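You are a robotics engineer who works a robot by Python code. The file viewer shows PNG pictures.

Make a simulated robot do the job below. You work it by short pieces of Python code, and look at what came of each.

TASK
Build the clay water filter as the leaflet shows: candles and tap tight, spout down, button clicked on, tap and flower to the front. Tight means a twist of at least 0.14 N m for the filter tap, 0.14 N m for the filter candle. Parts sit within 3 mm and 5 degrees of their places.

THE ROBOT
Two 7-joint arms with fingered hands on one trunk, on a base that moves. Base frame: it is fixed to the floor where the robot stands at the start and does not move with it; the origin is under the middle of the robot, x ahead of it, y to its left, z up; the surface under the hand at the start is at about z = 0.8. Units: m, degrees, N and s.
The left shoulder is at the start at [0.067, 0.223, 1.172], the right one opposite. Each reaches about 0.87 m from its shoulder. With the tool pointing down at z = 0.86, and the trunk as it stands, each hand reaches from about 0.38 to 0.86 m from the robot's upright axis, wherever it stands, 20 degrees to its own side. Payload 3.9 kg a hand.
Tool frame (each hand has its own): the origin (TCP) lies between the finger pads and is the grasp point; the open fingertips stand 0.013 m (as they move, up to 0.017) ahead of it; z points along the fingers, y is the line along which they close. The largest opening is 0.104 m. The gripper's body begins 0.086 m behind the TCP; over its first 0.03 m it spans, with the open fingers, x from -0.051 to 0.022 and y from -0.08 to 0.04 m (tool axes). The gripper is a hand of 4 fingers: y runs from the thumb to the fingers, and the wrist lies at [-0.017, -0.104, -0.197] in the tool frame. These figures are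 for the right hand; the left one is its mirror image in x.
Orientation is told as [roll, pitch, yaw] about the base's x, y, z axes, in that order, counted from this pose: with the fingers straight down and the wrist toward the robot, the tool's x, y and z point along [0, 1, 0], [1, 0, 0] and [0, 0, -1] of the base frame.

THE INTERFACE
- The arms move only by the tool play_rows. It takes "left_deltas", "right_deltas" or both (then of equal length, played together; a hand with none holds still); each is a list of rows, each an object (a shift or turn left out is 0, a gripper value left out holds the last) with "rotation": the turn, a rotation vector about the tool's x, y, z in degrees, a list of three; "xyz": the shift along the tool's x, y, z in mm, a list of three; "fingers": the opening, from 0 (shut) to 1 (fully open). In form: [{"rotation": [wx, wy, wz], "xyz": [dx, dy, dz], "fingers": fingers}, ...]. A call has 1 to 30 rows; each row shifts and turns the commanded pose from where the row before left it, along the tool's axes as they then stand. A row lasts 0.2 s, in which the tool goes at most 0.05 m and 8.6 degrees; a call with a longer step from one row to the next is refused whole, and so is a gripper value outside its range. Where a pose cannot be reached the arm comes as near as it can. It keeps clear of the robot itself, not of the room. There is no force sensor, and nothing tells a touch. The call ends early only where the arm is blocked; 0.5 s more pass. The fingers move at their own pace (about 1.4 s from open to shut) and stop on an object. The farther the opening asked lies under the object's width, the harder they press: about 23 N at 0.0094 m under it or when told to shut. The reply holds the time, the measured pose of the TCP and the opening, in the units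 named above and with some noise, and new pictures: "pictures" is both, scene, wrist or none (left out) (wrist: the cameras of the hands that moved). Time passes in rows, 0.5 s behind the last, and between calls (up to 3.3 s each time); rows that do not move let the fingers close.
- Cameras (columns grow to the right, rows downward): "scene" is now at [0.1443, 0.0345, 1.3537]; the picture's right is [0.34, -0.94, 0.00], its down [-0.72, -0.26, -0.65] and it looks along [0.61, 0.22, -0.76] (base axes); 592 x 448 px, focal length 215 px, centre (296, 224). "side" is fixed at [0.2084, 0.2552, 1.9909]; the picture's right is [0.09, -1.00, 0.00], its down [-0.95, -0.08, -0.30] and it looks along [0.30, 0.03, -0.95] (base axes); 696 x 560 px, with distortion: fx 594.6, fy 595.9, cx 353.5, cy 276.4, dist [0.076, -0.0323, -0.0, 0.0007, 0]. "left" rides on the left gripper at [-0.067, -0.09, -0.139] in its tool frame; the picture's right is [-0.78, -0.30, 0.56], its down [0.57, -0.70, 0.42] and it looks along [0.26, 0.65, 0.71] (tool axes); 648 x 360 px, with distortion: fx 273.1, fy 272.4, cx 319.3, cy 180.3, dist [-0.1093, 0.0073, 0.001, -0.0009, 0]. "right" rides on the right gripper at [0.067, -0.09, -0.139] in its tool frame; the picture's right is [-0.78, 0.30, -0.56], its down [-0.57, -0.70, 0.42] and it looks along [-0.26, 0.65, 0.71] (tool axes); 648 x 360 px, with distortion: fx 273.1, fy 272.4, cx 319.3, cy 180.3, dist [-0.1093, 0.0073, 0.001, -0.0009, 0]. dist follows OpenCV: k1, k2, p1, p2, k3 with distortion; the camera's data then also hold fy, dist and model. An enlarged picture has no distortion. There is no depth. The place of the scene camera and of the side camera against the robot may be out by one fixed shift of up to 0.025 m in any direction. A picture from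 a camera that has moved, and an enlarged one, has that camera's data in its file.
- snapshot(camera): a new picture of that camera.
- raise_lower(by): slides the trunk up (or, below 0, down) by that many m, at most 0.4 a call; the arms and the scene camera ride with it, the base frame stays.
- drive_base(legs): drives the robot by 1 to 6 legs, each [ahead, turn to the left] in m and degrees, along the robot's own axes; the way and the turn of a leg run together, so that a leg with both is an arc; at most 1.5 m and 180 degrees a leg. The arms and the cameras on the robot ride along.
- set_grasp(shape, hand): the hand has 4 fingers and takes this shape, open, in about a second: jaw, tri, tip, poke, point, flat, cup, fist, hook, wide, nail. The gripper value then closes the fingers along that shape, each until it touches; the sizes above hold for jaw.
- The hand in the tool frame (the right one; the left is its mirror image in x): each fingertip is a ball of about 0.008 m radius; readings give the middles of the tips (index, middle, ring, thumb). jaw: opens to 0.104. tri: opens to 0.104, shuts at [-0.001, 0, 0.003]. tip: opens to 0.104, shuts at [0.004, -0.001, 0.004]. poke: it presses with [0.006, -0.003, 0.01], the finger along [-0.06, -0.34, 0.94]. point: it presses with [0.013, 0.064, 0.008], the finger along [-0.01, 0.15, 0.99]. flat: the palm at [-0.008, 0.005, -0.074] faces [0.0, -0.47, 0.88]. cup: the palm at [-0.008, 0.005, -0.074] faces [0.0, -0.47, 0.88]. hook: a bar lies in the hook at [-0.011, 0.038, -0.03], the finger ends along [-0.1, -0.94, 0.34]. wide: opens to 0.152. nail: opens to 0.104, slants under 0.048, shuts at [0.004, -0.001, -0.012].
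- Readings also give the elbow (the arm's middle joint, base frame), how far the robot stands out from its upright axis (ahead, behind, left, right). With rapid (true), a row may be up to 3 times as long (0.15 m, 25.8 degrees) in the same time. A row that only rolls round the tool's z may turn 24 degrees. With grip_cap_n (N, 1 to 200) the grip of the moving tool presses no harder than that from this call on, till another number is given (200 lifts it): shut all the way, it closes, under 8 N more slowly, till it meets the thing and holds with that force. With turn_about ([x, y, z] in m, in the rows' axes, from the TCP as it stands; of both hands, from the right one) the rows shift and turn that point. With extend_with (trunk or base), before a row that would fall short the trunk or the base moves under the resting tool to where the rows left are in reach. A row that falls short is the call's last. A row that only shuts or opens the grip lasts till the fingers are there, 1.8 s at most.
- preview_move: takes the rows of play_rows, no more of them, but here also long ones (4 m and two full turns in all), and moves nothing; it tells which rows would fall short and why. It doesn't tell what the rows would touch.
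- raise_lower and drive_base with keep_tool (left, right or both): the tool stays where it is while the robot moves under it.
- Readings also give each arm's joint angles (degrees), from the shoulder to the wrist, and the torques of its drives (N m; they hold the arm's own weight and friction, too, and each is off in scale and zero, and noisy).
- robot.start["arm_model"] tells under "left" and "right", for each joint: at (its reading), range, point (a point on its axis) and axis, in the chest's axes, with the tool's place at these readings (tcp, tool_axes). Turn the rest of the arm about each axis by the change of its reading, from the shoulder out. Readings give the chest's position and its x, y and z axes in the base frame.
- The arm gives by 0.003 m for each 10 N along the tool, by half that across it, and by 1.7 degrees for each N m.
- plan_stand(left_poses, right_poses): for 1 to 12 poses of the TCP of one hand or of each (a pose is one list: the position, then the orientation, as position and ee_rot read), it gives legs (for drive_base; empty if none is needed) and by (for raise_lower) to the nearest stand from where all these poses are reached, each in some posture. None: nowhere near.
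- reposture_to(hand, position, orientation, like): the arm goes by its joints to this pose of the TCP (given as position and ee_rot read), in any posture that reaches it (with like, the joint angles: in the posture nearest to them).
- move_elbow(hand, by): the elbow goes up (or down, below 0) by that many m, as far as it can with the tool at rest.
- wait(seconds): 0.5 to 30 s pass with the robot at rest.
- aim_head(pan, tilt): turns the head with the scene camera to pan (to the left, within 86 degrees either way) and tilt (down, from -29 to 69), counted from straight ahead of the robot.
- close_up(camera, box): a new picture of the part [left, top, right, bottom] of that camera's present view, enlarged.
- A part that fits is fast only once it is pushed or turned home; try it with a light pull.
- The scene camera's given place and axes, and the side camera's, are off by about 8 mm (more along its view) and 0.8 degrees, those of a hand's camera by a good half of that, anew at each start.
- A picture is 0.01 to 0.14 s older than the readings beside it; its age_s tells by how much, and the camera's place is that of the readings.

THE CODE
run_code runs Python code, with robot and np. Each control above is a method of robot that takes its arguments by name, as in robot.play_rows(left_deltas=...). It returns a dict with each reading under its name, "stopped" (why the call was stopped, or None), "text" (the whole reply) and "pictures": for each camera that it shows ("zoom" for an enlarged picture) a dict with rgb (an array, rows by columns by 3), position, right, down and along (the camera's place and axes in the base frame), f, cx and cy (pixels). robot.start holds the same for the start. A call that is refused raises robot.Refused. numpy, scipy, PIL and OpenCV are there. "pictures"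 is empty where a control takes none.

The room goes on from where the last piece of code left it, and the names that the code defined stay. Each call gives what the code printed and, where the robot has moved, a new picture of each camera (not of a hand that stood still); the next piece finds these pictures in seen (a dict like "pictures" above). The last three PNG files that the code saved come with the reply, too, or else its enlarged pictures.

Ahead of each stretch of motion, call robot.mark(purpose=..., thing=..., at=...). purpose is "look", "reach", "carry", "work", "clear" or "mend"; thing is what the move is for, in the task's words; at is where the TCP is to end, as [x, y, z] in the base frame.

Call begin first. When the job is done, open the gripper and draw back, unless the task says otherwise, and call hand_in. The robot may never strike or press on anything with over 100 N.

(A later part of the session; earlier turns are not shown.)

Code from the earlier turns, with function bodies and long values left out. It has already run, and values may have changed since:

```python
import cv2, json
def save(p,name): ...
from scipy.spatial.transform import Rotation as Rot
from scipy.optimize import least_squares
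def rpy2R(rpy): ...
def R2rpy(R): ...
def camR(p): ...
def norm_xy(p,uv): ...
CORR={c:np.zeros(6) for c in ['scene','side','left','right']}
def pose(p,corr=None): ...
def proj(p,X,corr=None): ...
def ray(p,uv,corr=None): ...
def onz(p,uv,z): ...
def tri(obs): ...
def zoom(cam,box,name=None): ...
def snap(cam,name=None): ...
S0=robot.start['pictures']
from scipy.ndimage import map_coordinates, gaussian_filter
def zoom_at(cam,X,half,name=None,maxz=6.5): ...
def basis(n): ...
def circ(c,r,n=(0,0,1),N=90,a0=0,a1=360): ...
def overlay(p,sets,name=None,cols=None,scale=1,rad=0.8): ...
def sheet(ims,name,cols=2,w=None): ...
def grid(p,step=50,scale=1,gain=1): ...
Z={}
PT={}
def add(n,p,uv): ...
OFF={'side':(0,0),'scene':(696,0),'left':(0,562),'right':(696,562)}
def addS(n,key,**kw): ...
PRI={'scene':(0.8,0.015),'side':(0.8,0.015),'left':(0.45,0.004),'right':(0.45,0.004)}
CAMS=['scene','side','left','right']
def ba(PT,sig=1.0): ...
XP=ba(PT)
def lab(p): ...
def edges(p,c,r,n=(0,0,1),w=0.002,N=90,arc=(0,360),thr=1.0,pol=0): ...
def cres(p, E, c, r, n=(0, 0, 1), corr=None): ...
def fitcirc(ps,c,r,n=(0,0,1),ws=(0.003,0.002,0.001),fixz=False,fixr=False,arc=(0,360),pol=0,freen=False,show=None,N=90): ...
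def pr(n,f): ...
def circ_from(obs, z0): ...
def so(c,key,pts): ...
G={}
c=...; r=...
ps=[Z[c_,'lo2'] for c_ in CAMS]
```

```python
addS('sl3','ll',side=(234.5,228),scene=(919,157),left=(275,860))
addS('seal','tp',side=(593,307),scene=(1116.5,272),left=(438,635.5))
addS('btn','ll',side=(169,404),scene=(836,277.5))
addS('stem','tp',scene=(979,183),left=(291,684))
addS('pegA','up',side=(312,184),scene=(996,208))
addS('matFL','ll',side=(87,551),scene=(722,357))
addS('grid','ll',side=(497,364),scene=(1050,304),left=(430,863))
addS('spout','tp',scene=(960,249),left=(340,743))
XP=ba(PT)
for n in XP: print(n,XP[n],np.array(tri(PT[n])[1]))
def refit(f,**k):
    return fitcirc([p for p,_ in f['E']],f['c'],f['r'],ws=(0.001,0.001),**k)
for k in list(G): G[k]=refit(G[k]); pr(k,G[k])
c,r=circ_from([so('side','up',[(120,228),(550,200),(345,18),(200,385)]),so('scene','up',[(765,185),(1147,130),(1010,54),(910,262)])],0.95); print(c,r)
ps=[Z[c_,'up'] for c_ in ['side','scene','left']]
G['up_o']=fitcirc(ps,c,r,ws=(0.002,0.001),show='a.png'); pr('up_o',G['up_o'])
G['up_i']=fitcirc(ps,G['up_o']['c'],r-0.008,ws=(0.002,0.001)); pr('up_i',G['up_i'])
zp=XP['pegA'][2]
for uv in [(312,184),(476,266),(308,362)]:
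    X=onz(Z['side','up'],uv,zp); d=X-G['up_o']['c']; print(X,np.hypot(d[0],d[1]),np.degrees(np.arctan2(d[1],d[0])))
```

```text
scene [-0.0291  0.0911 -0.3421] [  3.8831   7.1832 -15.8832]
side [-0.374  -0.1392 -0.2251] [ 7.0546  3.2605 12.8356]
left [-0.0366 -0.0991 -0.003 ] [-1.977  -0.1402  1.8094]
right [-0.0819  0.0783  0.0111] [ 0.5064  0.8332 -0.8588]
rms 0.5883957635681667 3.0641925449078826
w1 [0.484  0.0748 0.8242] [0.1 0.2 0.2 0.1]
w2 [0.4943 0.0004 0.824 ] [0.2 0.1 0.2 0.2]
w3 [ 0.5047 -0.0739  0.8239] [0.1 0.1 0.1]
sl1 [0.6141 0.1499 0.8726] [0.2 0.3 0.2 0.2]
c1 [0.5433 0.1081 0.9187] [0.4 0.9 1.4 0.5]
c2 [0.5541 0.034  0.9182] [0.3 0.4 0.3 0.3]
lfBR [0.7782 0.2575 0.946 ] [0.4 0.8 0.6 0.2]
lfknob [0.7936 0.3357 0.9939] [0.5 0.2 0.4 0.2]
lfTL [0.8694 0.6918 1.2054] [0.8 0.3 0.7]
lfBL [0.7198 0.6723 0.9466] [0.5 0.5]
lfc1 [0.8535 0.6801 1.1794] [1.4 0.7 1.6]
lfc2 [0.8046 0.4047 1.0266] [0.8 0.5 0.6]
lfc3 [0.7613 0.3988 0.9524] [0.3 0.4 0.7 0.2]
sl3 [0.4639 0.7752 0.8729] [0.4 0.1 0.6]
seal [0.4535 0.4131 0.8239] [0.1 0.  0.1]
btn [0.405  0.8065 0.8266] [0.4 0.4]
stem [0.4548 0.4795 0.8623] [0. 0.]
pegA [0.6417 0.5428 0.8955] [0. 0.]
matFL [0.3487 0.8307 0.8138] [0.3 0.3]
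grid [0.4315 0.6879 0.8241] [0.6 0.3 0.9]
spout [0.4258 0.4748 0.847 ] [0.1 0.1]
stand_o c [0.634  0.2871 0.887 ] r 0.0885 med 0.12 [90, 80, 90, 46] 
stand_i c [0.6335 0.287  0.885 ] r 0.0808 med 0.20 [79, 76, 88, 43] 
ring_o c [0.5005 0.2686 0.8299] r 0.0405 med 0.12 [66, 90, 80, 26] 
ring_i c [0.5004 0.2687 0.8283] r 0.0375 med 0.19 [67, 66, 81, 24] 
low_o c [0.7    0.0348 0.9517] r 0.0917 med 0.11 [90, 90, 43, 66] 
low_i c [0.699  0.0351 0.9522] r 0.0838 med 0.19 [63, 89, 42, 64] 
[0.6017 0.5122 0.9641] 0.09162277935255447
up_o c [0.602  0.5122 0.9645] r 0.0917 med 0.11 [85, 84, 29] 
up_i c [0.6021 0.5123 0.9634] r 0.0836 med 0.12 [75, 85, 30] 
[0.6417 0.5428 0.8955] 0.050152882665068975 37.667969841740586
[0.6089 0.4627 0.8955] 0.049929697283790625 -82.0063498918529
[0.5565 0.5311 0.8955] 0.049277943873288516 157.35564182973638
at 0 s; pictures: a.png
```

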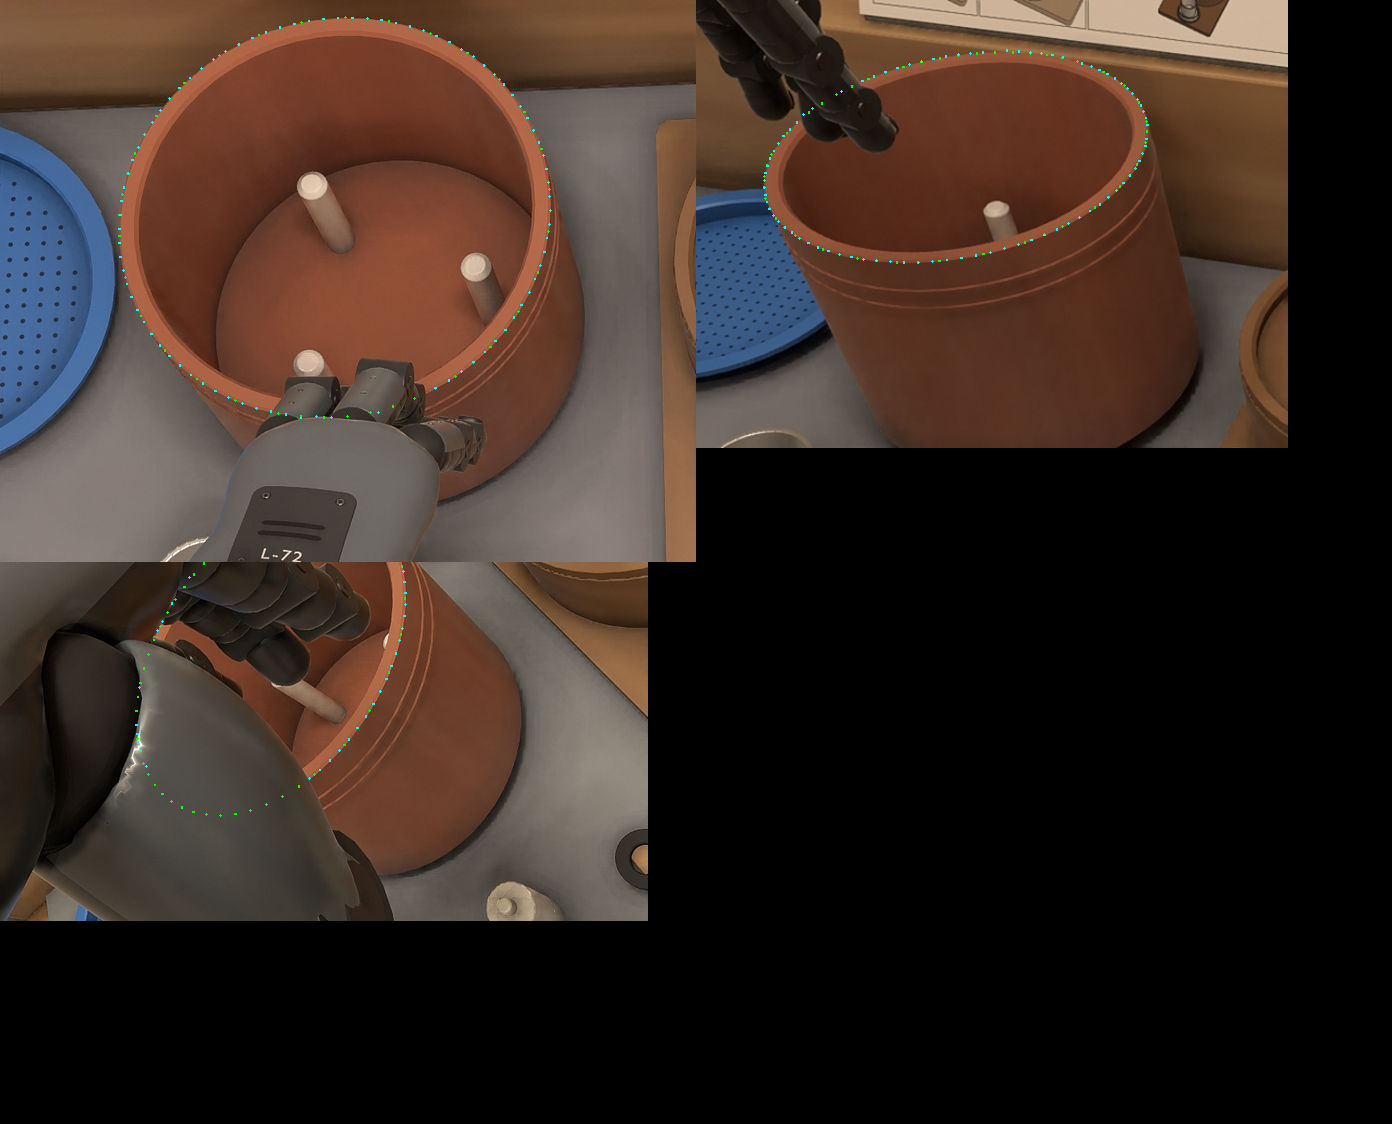

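```python
AM=robot.start['arm_model']
class Arm:
    def __init__(s,m):
        s.at=np.radians(m['at']); s.rng=np.radians(m['range']); s.pt=np.array(m['point']); s.ax=np.array(m['axis']); s.ax/=np.linalg.norm(s.ax,axis=1,keepdims=True)
        s.tcp=np.array(m['tcp']); U,_,V=np.linalg.svd(np.array(m['tool_axes']).T); s.R=U@V
        s.K=[np.array([[0,-a[2],a[1]],[a[2],0,-a[0]],[-a[1],a[0],0]]) for a in s.ax]; s.K2=[k@k for k in s.K]
    def fk(s,q):
        R=np.eye(3); t=np.zeros(3); P=np.zeros((7,3)); A=np.zeros((7,3))
        for i in range(7):
            P[i]=R@s.pt[i]+t; A[i]=R@s.ax[i]; d=q[i]-s.at[i]
            Ri=np.eye(3)+np.sin(d)*s.K[i]+(1-np.cos(d))*s.K2[i]
            t=t+R@(s.pt[i]-Ri@s.pt[i]); R=R@Ri
        return R@s.tcp+t,R@s.R,P,A
    def jac(s,q):
        p,R,P,A=s.fk(q); return p,R,np.vstack([np.cross(A,p-P).T,A.T]),P
    def ik(s,p,R,q0,it=60,null=0.0):
        q=np.array(q0,float); mid=s.rng.mean(1); hw=(s.rng[:,1]-s.rng[:,0])/2
        for k in range(it):
            pp,RR,J,P=s.jac(q); e=np.r_[p-pp,0.25*cv2.Rodrigues(R@RR.T)[0].ravel()]; J=J.copy(); J[3:]*=0.25
            ne=np.linalg.norm(e)
            if ne<2e-4 and (null==0 or k>8): break
            if ne>0.1: e*=0.1/ne
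            Ji=J.T@np.linalg.inv(J@J.T+4e-4*np.eye(6)); dq=Ji@e
            if null and k<8:
                g=-((q-mid)/hw)**7; dq+=(np.eye(7)-np.linalg.pinv(J)@J)@g*null
            q=np.clip(q+dq,s.rng[:,0]+0.02,s.rng[:,1]-0.02)
        return q,ne
    def margin(s,q): return np.degrees(min((q-s.rng[:,0]).min(),(s.rng[:,1]-q).min()))
ARM={h:Arm(AM[h]) for h in ['left','right']}
for h in ARM:
    p,R,P,A=ARM[h].fk(np.zeros(7)); print(h,'zero pose',p,'\n',P,'\n',A)
TH=np.arctan2(G['stand_o']['c'][1]-G['ring_o']['c'][1],G['stand_o']['c'][0]-G['ring_o']['c'][0]); print(np.degrees(TH))
RB=Rot.from_euler('z',TH).as_matrix(); OB=np.r_[G['stand_o']['c'][:2],0]
def B2W(b): return np.asarray(b,float)@RB.T+OB
def W2B(w): return (np.asarray(w,float)-OB)@RB
for n in XP: print(n,W2B(XP[n]))
for n in G: print(n,W2B(G[n]['c']))
print('robot',W2B([0,0,0]))
s0=S0['side']; c0=S0['scene']
for n,a,b in [('benchFL',(43,364),(84,219)),('benchFR',(674,337),(478,296)),('shelfFL',(26,172),(141,130)),('shelfFR',(673,153),(471,175)),('shelfBR',(658,54),(459,141)),('estop',(401,493),(275,390)),('led',(488,502),(331,418)),('matFR',(654,333),(463,290))]:
    X,e=tri([(s0,a),(c0,b)]); print(n,X,W2B(X),np.array(e))
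for uv in [(440,460),(363,520),(521,520)]: print('base',onz(s0,uv,0.25))
for uv in [(160,402),(160,520),(578,385),(597,555)]: print('floor',W2B(onz(s0,uv,0.0)))
```

```text
left zero pose [ 0.035   0.2677 -0.8496] 
 [[ 0.0698  0.1534  0.0001]
 [ 0.0698  0.2229  0.0001]
 [ 0.0698  0.2229 -0.0867]
 [ 0.0996  0.2229 -0.2891]
 [ 0.0698  0.2229 -0.3981]
 [ 0.0698  0.2845 -0.6298]
 [ 0.0698  0.2845 -0.6848]] 
 [[ 0.     -0.9553 -0.2956]
 [ 1.     -0.      0.0002]
 [-0.0002 -0.0002  1.    ]
 [-0.     -1.     -0.0001]
 [-0.0001 -0.0002  1.    ]
 [-0.     -1.     -0.0001]
 [ 0.     -0.0001  1.    ]]
right zero pose [ 0.0352 -0.2677 -0.8498] 
 [[ 0.0698 -0.1537  0.0001]
 [ 0.0697 -0.2232  0.0001]
 [ 0.0698 -0.2232 -0.0867]
 [ 0.0997 -0.223  -0.2891]
 [ 0.0699 -0.223  -0.3981]
 [ 0.07   -0.2846 -0.6299]
 [ 0.07   -0.2846 -0.6849]] 
 [[ 0.     -0.9554  0.2954]
 [-1.     -0.0001 -0.0001]
 [ 0.0002  0.0002 -1.    ]
 [ 0.0002 -1.     -0.0001]
 [ 0.0002  0.0001 -1.    ]
 [ 0.0001 -1.     -0.0001]
 [ 0.0002  0.0001 -1.    ]]
7.882541434532027
w1 [-0.1776 -0.1898  0.8242]
w2 [-0.1776 -0.2648  0.824 ]
w3 [-0.1775 -0.3398  0.8239]
sl1 [-0.0385 -0.1331  0.8726]
c1 [-0.1144 -0.1648  0.9187]
c2 [-0.1138 -0.2397  0.9182]
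lfBR [ 0.1388 -0.0491  0.946 ]
lfknob [0.1648 0.0262 0.9939]
lfTL [0.2887 0.3686 1.2054]
lfBL [0.1378 0.3698 0.9466]
lfc1 [0.2714 0.3592 1.1794]
lfc2 [0.1852 0.0931 1.0266]
lfc3 [0.1414 0.0933 0.9524]
sl3 [-0.1015  0.5068  0.8729]
seal [-0.1615  0.1496  0.8239]
btn [-0.1555  0.5459  0.8266]
stem [-0.151   0.2151  0.8623]
pegA [0.0428 0.2522 0.8955]
matFL [-0.208   0.5776  0.8138]
grid [-0.1455  0.4248  0.8241]
spout [-0.1805  0.2145  0.847 ]
stand_o [0.    0.    0.887]
stand_i [-0.0004  0.      0.885 ]
ring_o [-0.1347 -0.      0.8299]
ring_i [-0.1348  0.0001  0.8283]
low_o [ 0.0309 -0.259   0.9517]
low_i [ 0.0299 -0.2585  0.9522]
up_o [-0.0008  0.2273  0.9645]
up_i [-0.0006  0.2274  0.9634]
robot [-0.6673 -0.1974  0.    ]
benchFL [0.3375 0.8638 0.8123] [-0.2146  0.6119  0.8123] [0.5 0.5]
benchFR [ 0.506  -0.353   0.8065] [-0.2145 -0.6164  0.8065] [0.4 0.4]
shelfFL [0.6911 0.9035 0.9449] [0.1412 0.6028 0.9449] [17.9 17.9]
shelfFR [ 0.8188 -0.2921  0.9608] [ 0.1037 -0.5991  0.9608] [0.9 0.9]
shelfBR [ 1.0386 -0.2805  0.956 ] [ 0.323  -0.6177  0.956 ] [2.7 2.7]
estop [0.147  0.1163 0.2744] [-0.5058 -0.1024  0.2744] [1.8 1.8]
led [ 0.1454 -0.1184  0.2518] [-0.5396 -0.3347  0.2518] [0.1 0.1]
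matFR [ 0.5098 -0.316   0.8077] [-0.2057 -0.5803  0.8077] [0.5 0.5]
base [0.2389 0.0137 0.25  ]
base [0.0681 0.2117 0.25  ]
base [ 0.1103 -0.2063  0.25  ]
floor [-0.2095  0.64    0.    ]
floor [-0.5606  0.618   0.    ]
floor [-0.2145 -0.7188  0.    ]
floor [-0.7109 -0.6906  0.    ]
at 0 s; pictures: none, as the robot has not moved
```

```python
for c_ in ['side','scene','right']: Z[c_,'rr']=zoom_at(c_,B2W([-0.05,-0.46,0.83]),0.15)
sheet([grid(Z[c_,'rr']) for c_ in ['side','scene','right']],'a.png')
def tool(r,h): return np.array(r[h+'_position']),rpy2R(r[h+'_ee_rot'])
ims=[]
for h in ['left','right']:
    p,R=tool(robot.start,h); tips=p+np.array(robot.start[h+'_fingertips'])@R.T
    for c_ in ['scene','side']:
        z=zoom_at(c_,p+[0,0,0.04],0.085); Z[c_,'h'+h]=z
        z2=dict(z); z2['rgb']=np.clip(255*(z['rgb']/255.)**0.6,0,255).astype(np.uint8)
        Rc,tc=pose(z)
        ims.append(overlay(z2,[np.vstack([circ(t,0.008,t-tc,24) for t in tips]),p]))
sheet(ims,'b.png')
ims=[]
for h in ['left','right']:
    p,R=tool(robot.start,h); tips=p+np.array(robot.start[h+'_fingertips'])@R.T
    z2=dict(S0[h]); z2['rgb']=np.clip(255*(z2['rgb']/255.)**0.6,0,255).astype(np.uint8); Rc,tc=pose(z2)
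    ims.append(overlay(z2,[np.vstack([circ(t,0.008,t-tc,24) for t in tips]),p],scale=2))
sheet(ims,'c.png',cols=1)
```

```text
at 0 s; pictures: a.png, b.png, c.png
```

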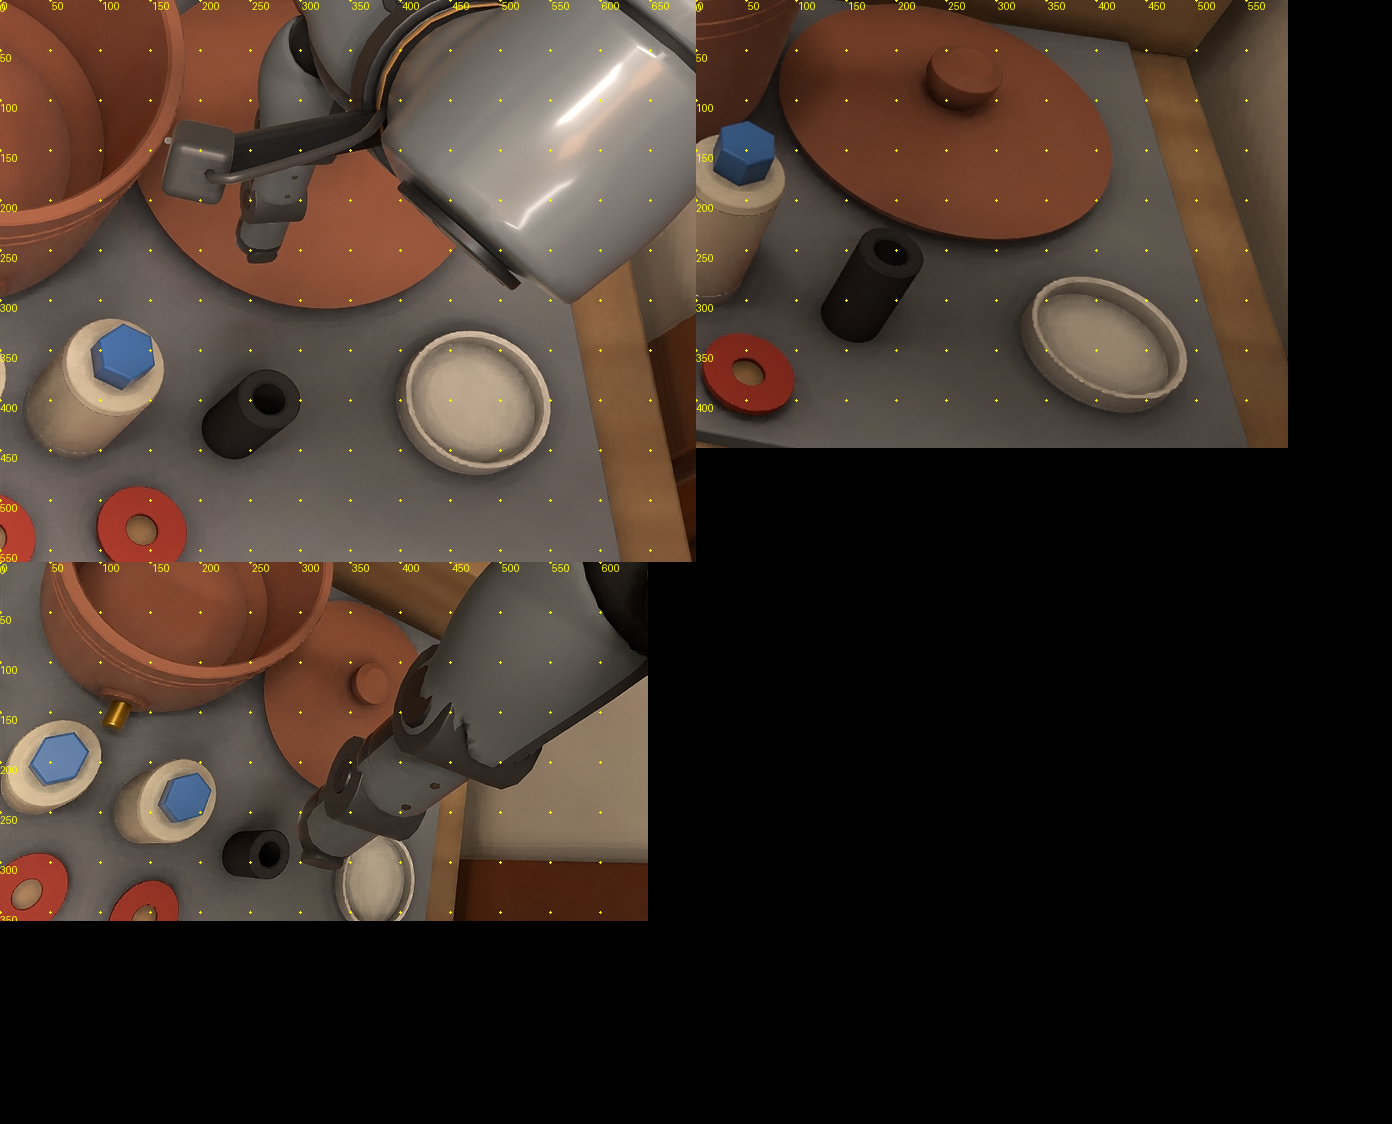

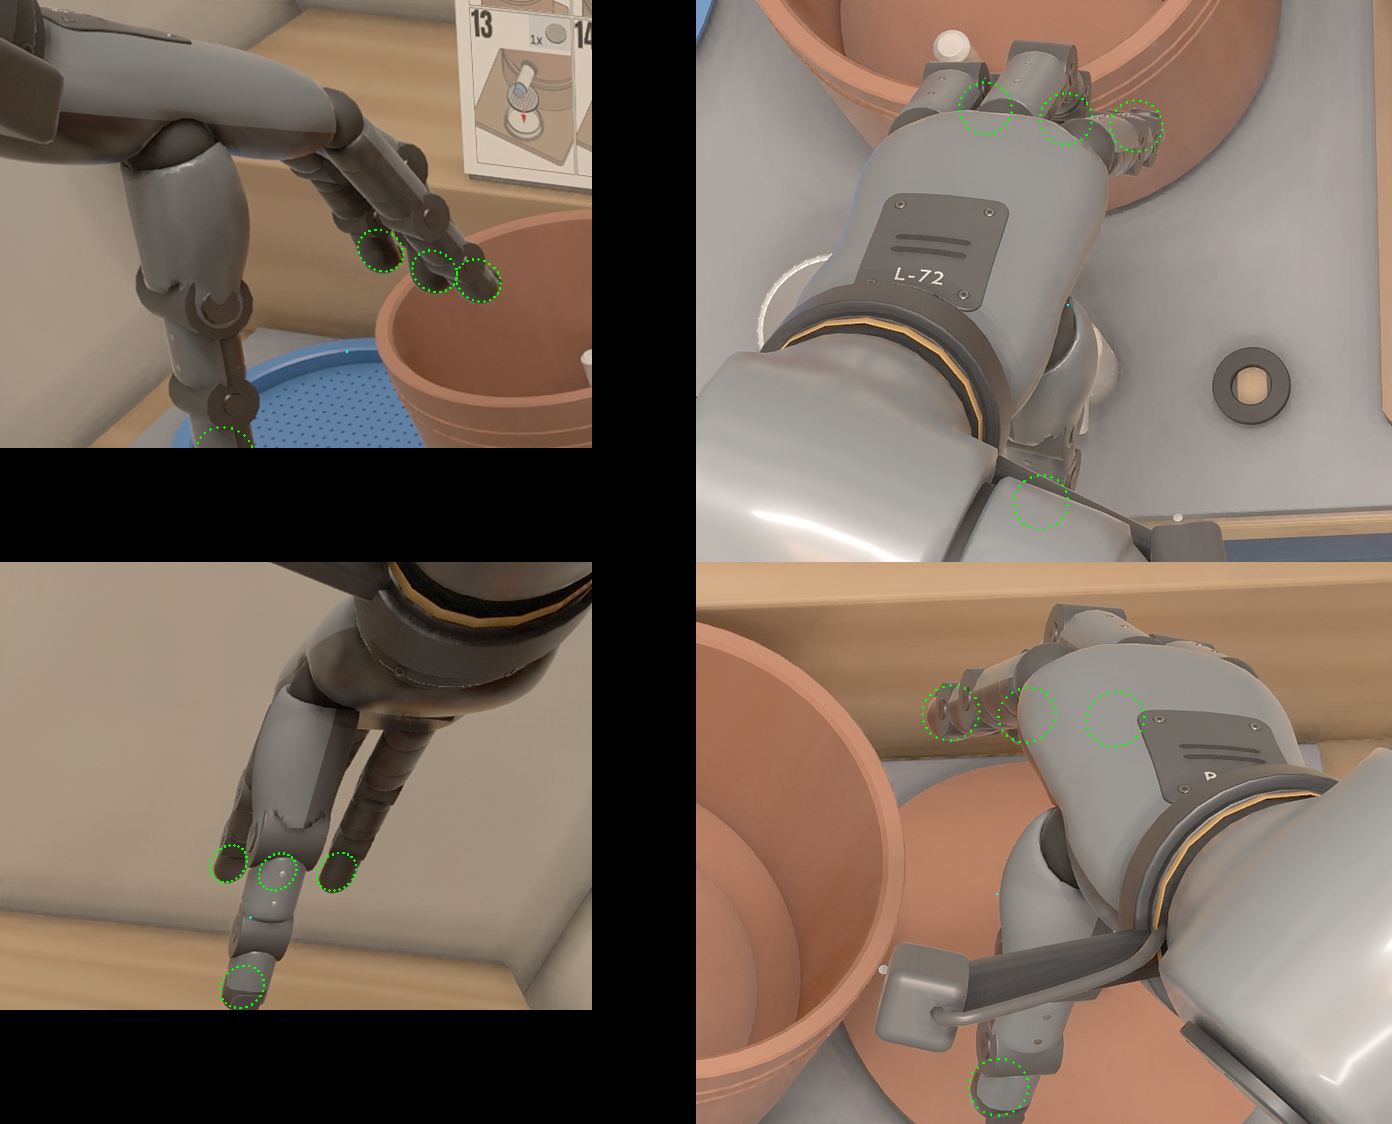

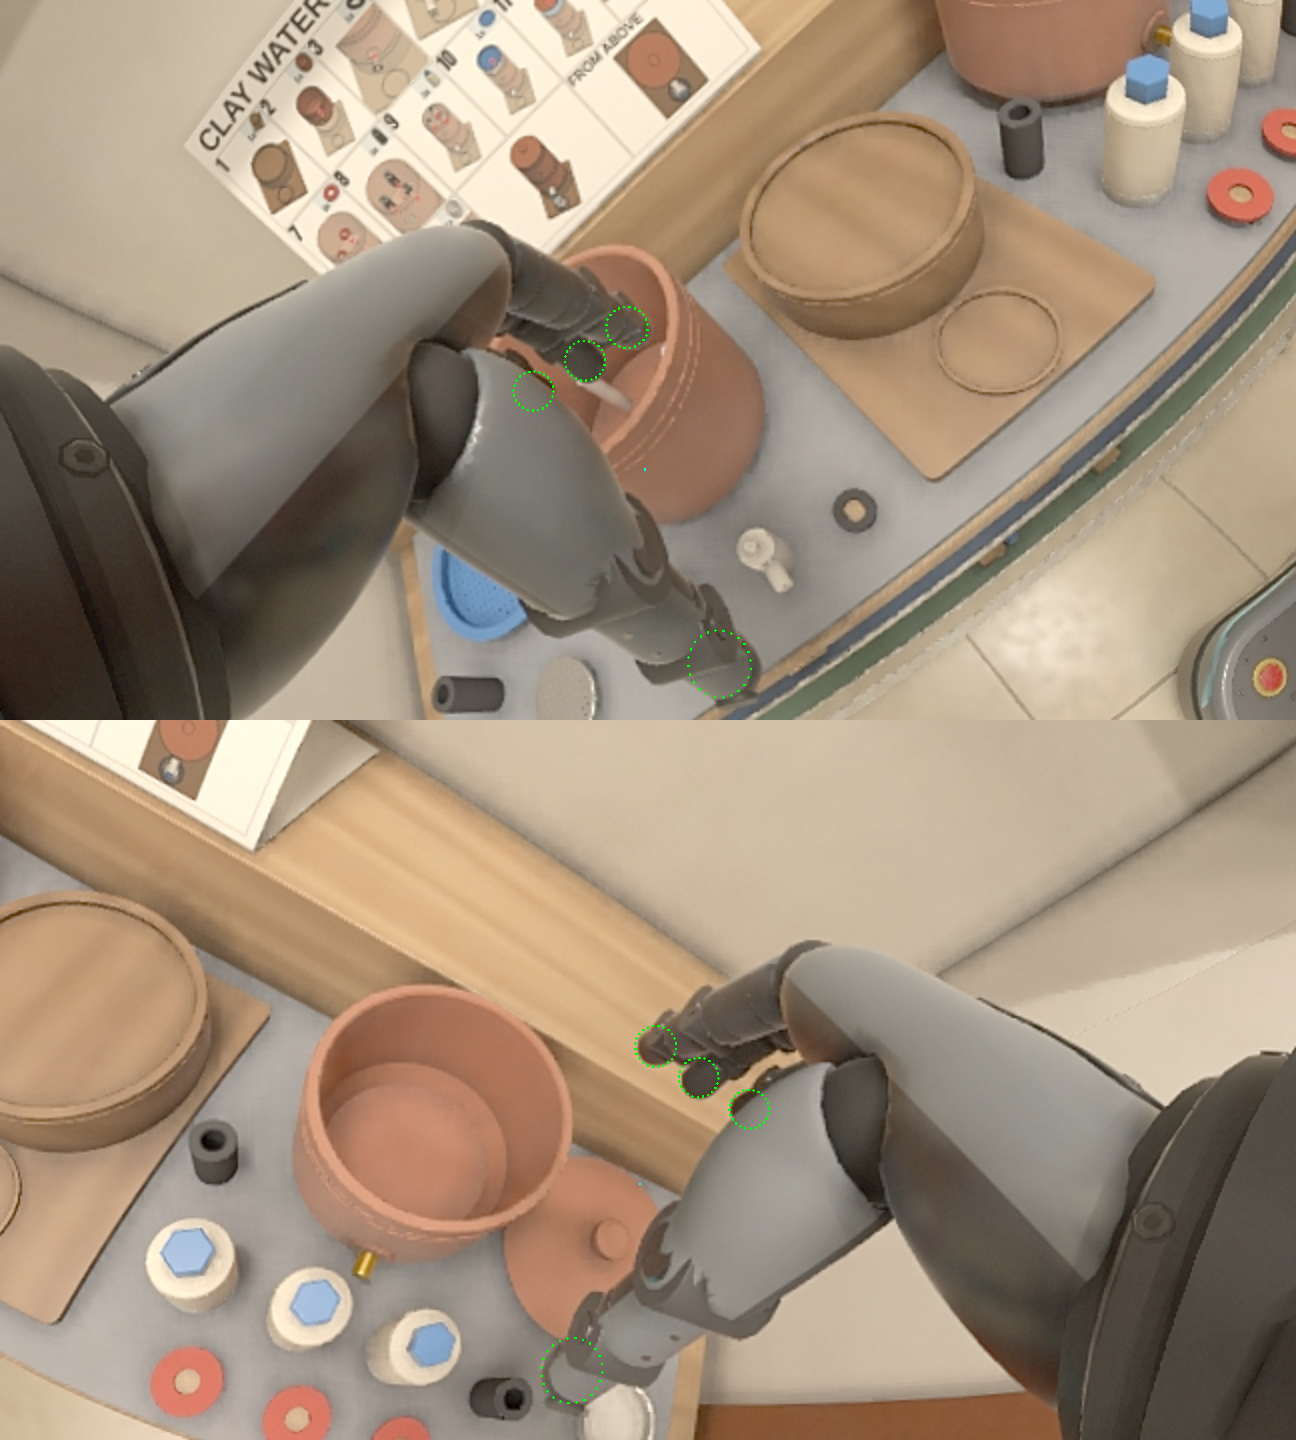

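```python
OFF3={'side':(0,0),'scene':(696,0),'right':(0,562),'left':(0,562)}
def addR(n,key,**kw):
    for c,uv in kw.items(): add(n,Z[c,key],np.array(uv)-OFF3[c])
addR('sl2','rr',side=(268.5,398),scene=(890,252),right=(269,853.5))
addR('knob','rr',scene=(964,69),right=(373,685))
addR('c3','rr',side=(126.5,352),scene=(747,145),right=(188,797))
XP=ba(PT)
for n in ['sl2','knob','c3']: print(n,XP[n],W2B(XP[n]),np.array(tri(PT[n])[1]))
def meas(n,c,r,cams,half=0.03,**k):
    ps=[zoom_at(c_,c,half) for c_ in cams]; G[n]=fitcirc(ps,c,r,**k); pr(n,G[n]); print('    bench',W2B(G[n]['c'])); return ps
w=(0.0012,0.0008,0.0006)
ps=meas('w1_o',XP['w1'],0.022,CAMS,ws=w); G['w1_i']=fitcirc(ps,XP['w1'],0.008,ws=w); pr('w1_i',G['w1_i'])
ims=[overlay(p,[circ(G['w1_o']['c'],G['w1_o']['r']),circ(G['w1_i']['c'],G['w1_i']['r'],N=40)]) for p in ps[:2]]
ps=meas('sl1_o',XP['sl1'],0.0143,CAMS,ws=w); G['sl1_i']=fitcirc(ps,XP['sl1'],0.008,ws=w); pr('sl1_i',G['sl1_i'])
ims+=[overlay(p,[circ(G['sl1_o']['c'],G['sl1_o']['r'],N=40),circ(G['sl1_i']['c'],G['sl1_i']['r'],N=40)]) for p in ps[:2]]
sheet(ims,'a.png')
ps=meas('seal_o',XP['seal'],0.015,['scene','side','left'],ws=w); G['seal_i']=fitcirc(ps,XP['seal'],0.008,ws=w); pr('seal_i',G['seal_i'])
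ims=[overlay(p,[circ(G['seal_o']['c'],G['seal_o']['r'],N=40),circ(G['seal_i']['c'],G['seal_i']['r'],N=40)]) for p in ps[:2]]
Z['scene','tap']=zoom_at('scene',XP['stem']-[0,0,0.02],0.03); Z['left','tap']=zoom_at('left',XP['stem']-[0,0,0.02],0.03)
ims+=[grid(Z['scene','tap'],gain=1.5),grid(Z['left','tap'],gain=1.5)]
sheet(ims,'b.png')
for c_ in CAMS: Z[c_,'stub']=zoom_at(c_,B2W([-0.07,-0.259,0.85]),0.03)
sheet([grid(Z[c_,'stub'],gain=1.3) for c_ in ['side','scene','left','right']],'c.png')
```

```text
scene [-0.0209  0.1674 -0.3439] [  2.8212   7.0185 -16.0813]
side [-0.3713 -0.1046 -0.2153] [ 6.4238  3.4135 13.8533]
left [-0.0029 -0.1037 -0.0086] [-1.8498 -0.1145  1.6935]
right [-0.0838  0.0113  0.0048] [ 0.5727  0.7686 -0.781 ]
rms 0.5640117178130069 3.033517850666101
sl2 [ 0.563  -0.1206  0.8719] [-0.1262 -0.3941  0.8719] [0.1 0.1 0.1]
knob [ 0.7162 -0.1547  0.8634] [ 0.0209 -0.4489  0.8634] [0.4 0.4]
c3 [ 0.5649 -0.0403  0.9166] [-0.1133 -0.3148  0.9166] [0.1 0.1 0.2]
w1_o c [0.4839 0.0749 0.8252] r 0.0218 med 0.13 [90, 90, 89, 90] 
    bench [-0.1777 -0.1896  0.8252]
w1_i c [0.4839 0.0749 0.8248] r 0.0076 med 0.15 [85, 90, 89, 90] 
sl1_o c [0.6143 0.1499 0.8725] r 0.0149 med 0.08 [86, 87, 83, 88] 
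    bench [-0.0383 -0.1331  0.8725]
sl1_i c [0.6143 0.1499 0.8723] r 0.0077 med 0.07 [90, 90, 90, 90] 
seal_o c [0.4527 0.4126 0.8263] r 0.0152 med 0.15 [83, 90, 87] 
    bench [-0.1624  0.1492  0.8263]
seal_i c [0.4527 0.4128 0.8259] r 0.0072 med 0.11 [73, 75, 74]
at 0 s; pictures: a.png, b.png, c.png
```

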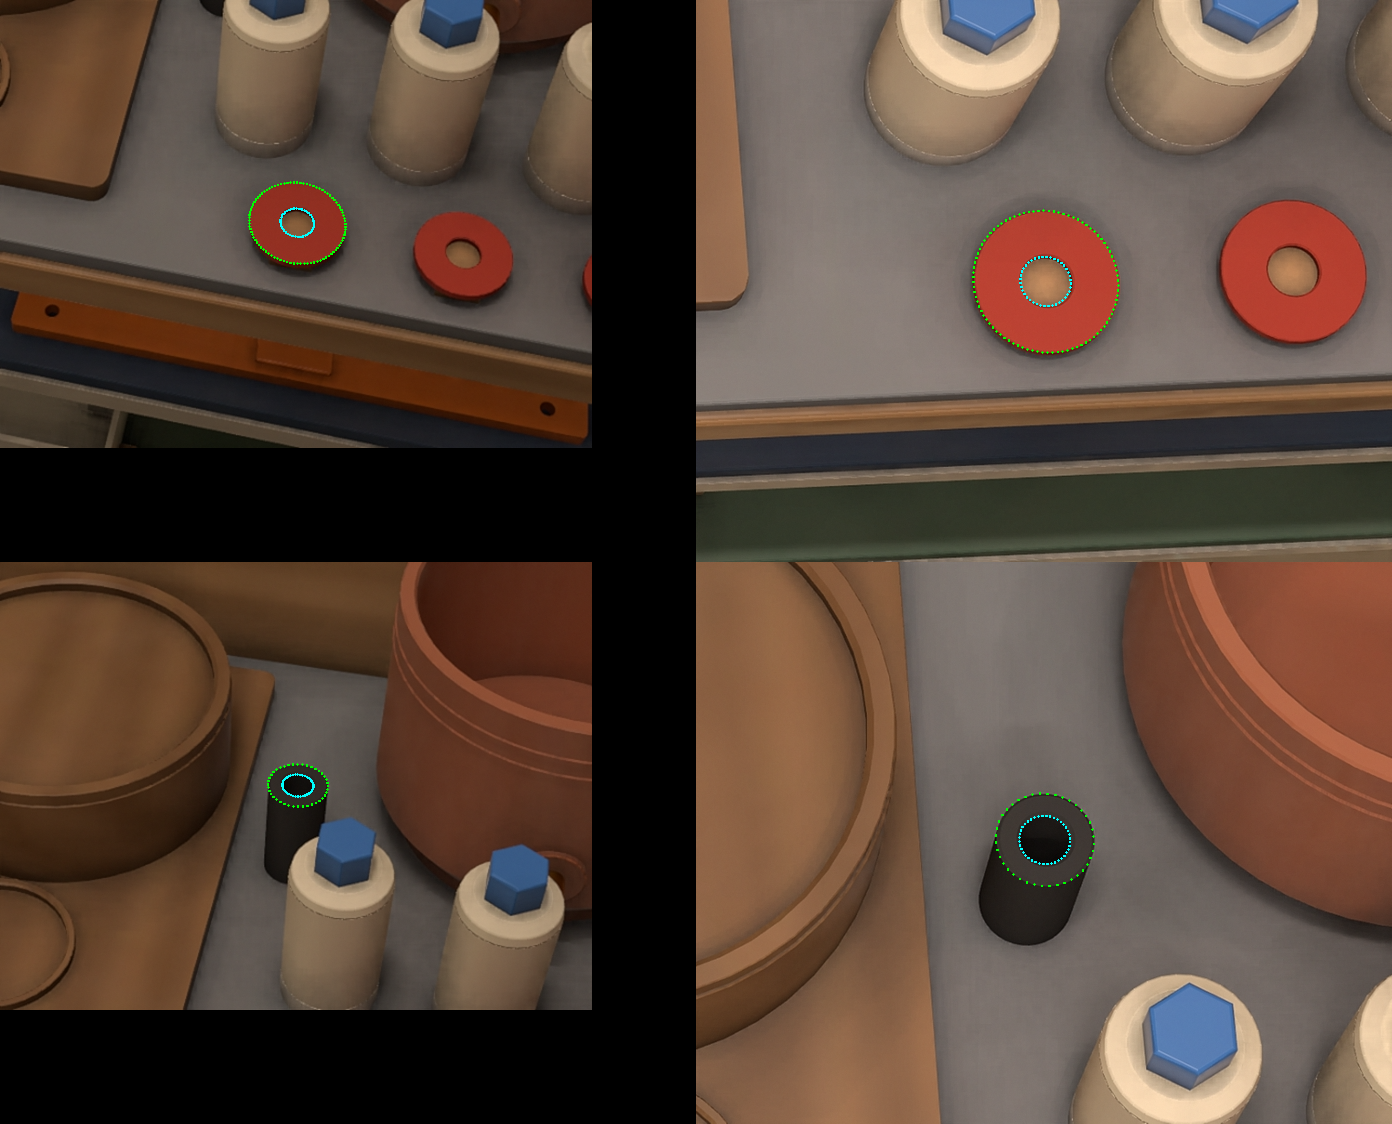

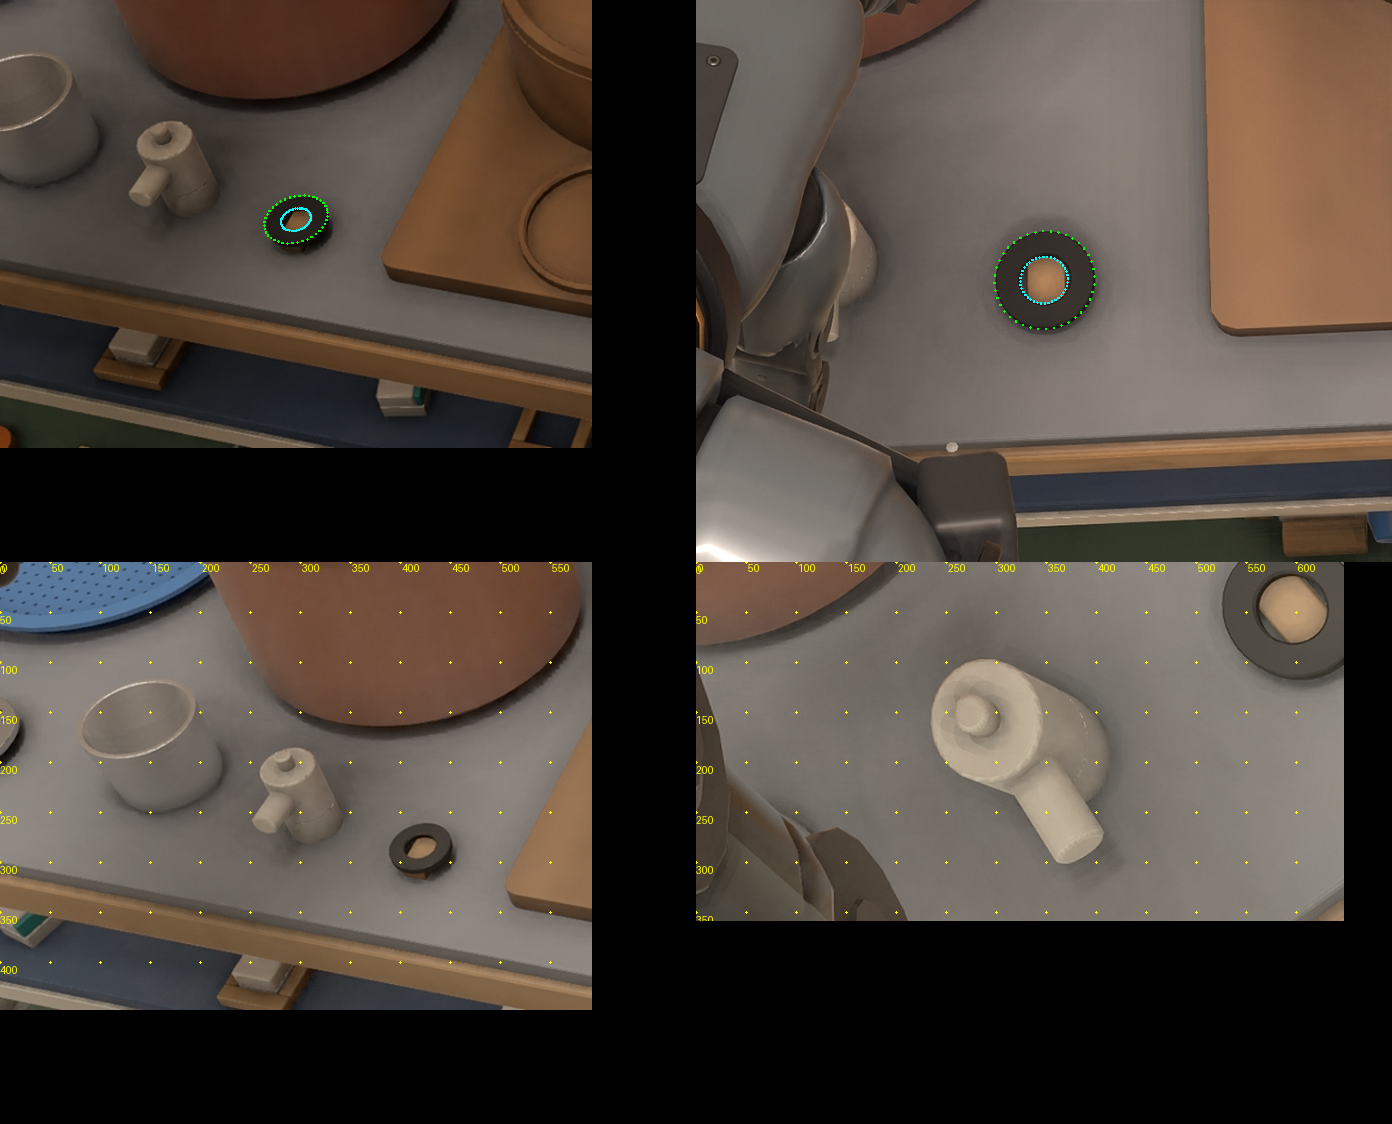

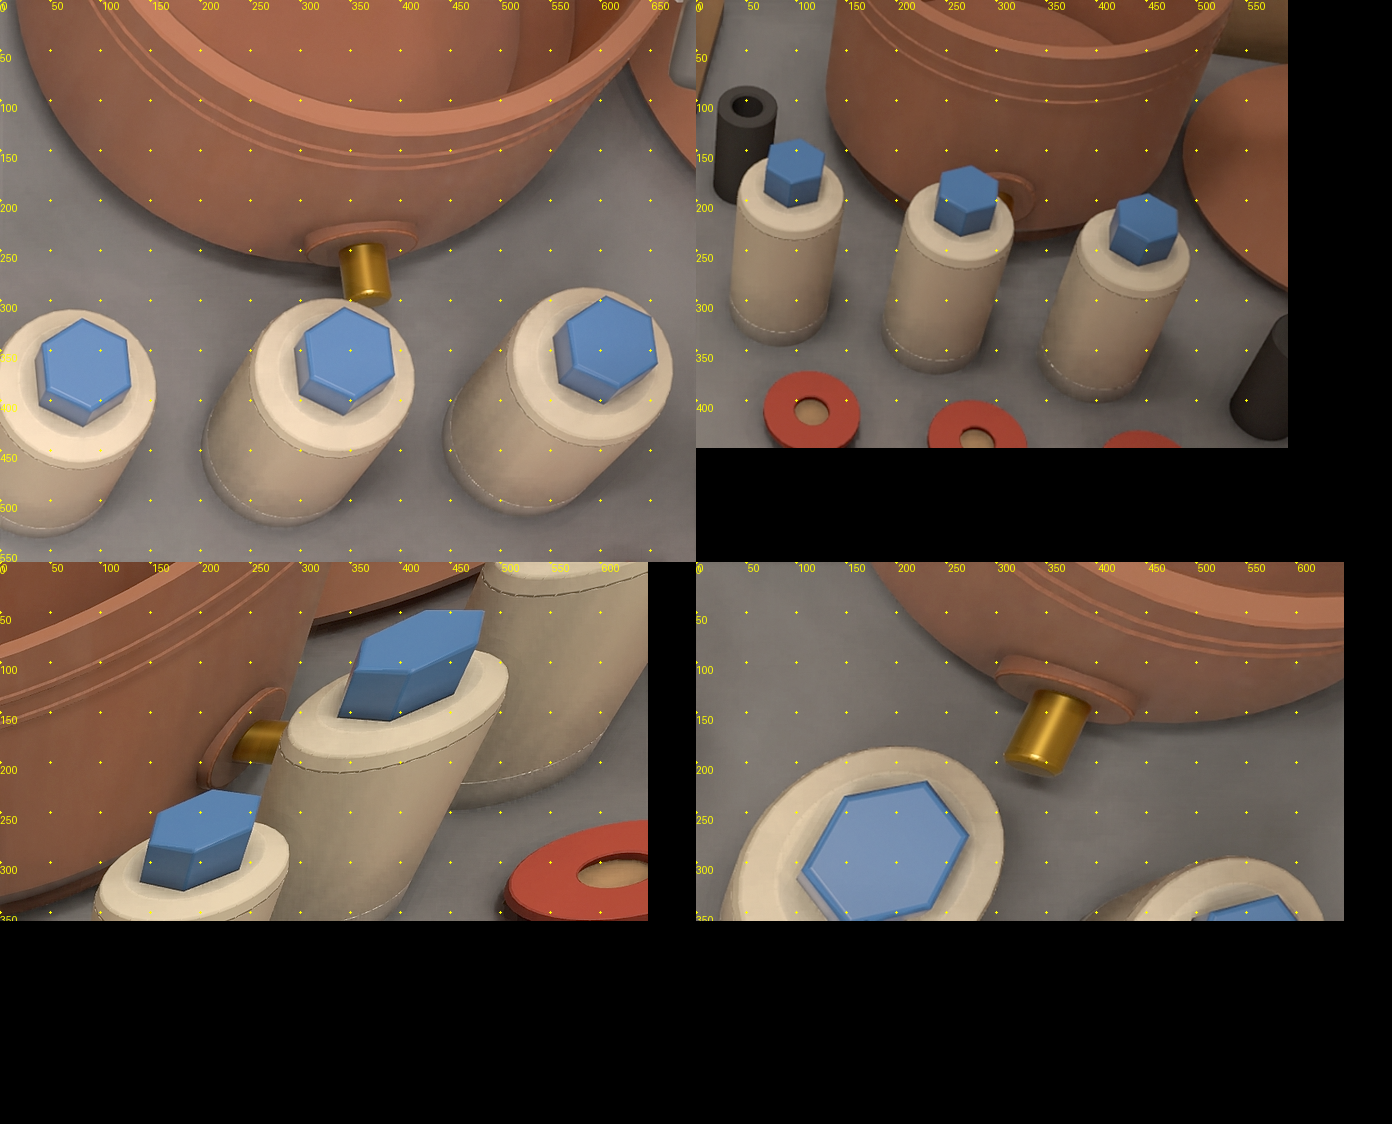

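```python
for k in ['stand_o','stand_i','ring_o','ring_i','low_o','low_i','up_o','up_i']: G[k]=refit(G[k]); pr(k,G[k])
TH=np.radians(7.9); RB=Rot.from_euler('z',TH).as_matrix(); OB=np.r_[G['stand_o']['c'][:2],0]
U=RB[:,0]; V=RB[:,1]; UP=np.array([0,0,1.])
PS=lambda c,key: Z[c,key]
tip_,e=tri([(Z['side','stub'],(367,298)),(Z['right','stub'],(1034-696,765-562))]); print('stub tip',W2B(tip_),e)
bs_,e=tri([(Z['side','stub'],(362,245)),(Z['right','stub'],(1064-696,698-562)),(Z['left','stub'],(246,742-562))]); print('stub base',W2B(bs_),e)
lc=G['low_o']['c']; print(W2B(lc))
ps=[Z[c_,'stub'] for c_ in ['side','scene','left','right']]
zs=0.8525
def lowmodel(top,n):
    c=top-[0,0,top[2]-top[2]]; s=top+UP*(zs-lc[2])
    return [circ(s+n*0.0945,0.0175,n,40),np.vstack([circ(s+n*0.0945,0.0072,n,20),circ(s+n*0.1135,0.0072,n,20)]),circ(top-UP*0.130,0.0917,N=180),circ(top-UP*0.138,0.080,N=180)]
sheet([overlay(p,lowmodel(lc,-U)) for p in ps],'a.png')
tapc=XP['stem'].copy(); ZM=0.8135
ps=[Z['scene','tap'],Z['left','tap']]
def cyl(c0,c1,r,N=30): n=np.asarray(c1)-c0; return np.vstack([circ(c0,r,n,N),circ(c1,r,n,N)])
def atz(p,z): return np.r_[p[:2],z]
m=[cyl(atz(tapc,ZM),atz(tapc,0.856),0.0135),cyl(atz(tapc,0.856),tapc,0.004,16),cyl(atz(tapc,0.847)-U*0.012,atz(tapc,0.847)-U*0.030,0.0065,16)]
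ims=[overlay(p,m) for p in ps]
c2=XP['c2']
m=[cyl(atz(c2,ZM),atz(c2,0.903),0.022,40),cyl(atz(c2,0.903),atz(c2,0.918),0.0145,6)]
ims+=[overlay(Z[c_,'stub'],m) for c_ in ['side','scene']]
sheet(ims,'b.png')
```

```text
stand_o c [0.6334 0.287  0.8878] r 0.0884 med 0.13 [90, 80, 90, 46] 
stand_i c [0.633  0.2869 0.8858] r 0.0806 med 0.19 [79, 76, 87, 44] 
ring_o c [0.5002 0.2686 0.8308] r 0.0404 med 0.12 [66, 90, 80, 26] 
ring_i c [0.5002 0.2687 0.8291] r 0.0375 med 0.16 [66, 75, 72, 23] 
low_o c [0.6994 0.035  0.9524] r 0.0915 med 0.14 [90, 90, 43, 66] 
low_i c [0.699  0.035  0.9518] r 0.0836 med 0.21 [89, 86, 43, 64] 
up_o c [0.6016 0.5117 0.9651] r 0.0915 med 0.11 [85, 84, 29] 
up_i c [0.6018 0.5118 0.9639] r 0.0835 med 0.12 [75, 79, 31] 
stub tip [-0.079  -0.2615  0.8591] [np.float64(0.4), np.float64(0.4)]
stub base [-0.0631 -0.2611  0.86  ] [np.float64(0.8), np.float64(0.4), np.float64(0.6)]
[ 0.0307 -0.2586  0.9524]
at 0 s; pictures: a.png, b.png
```

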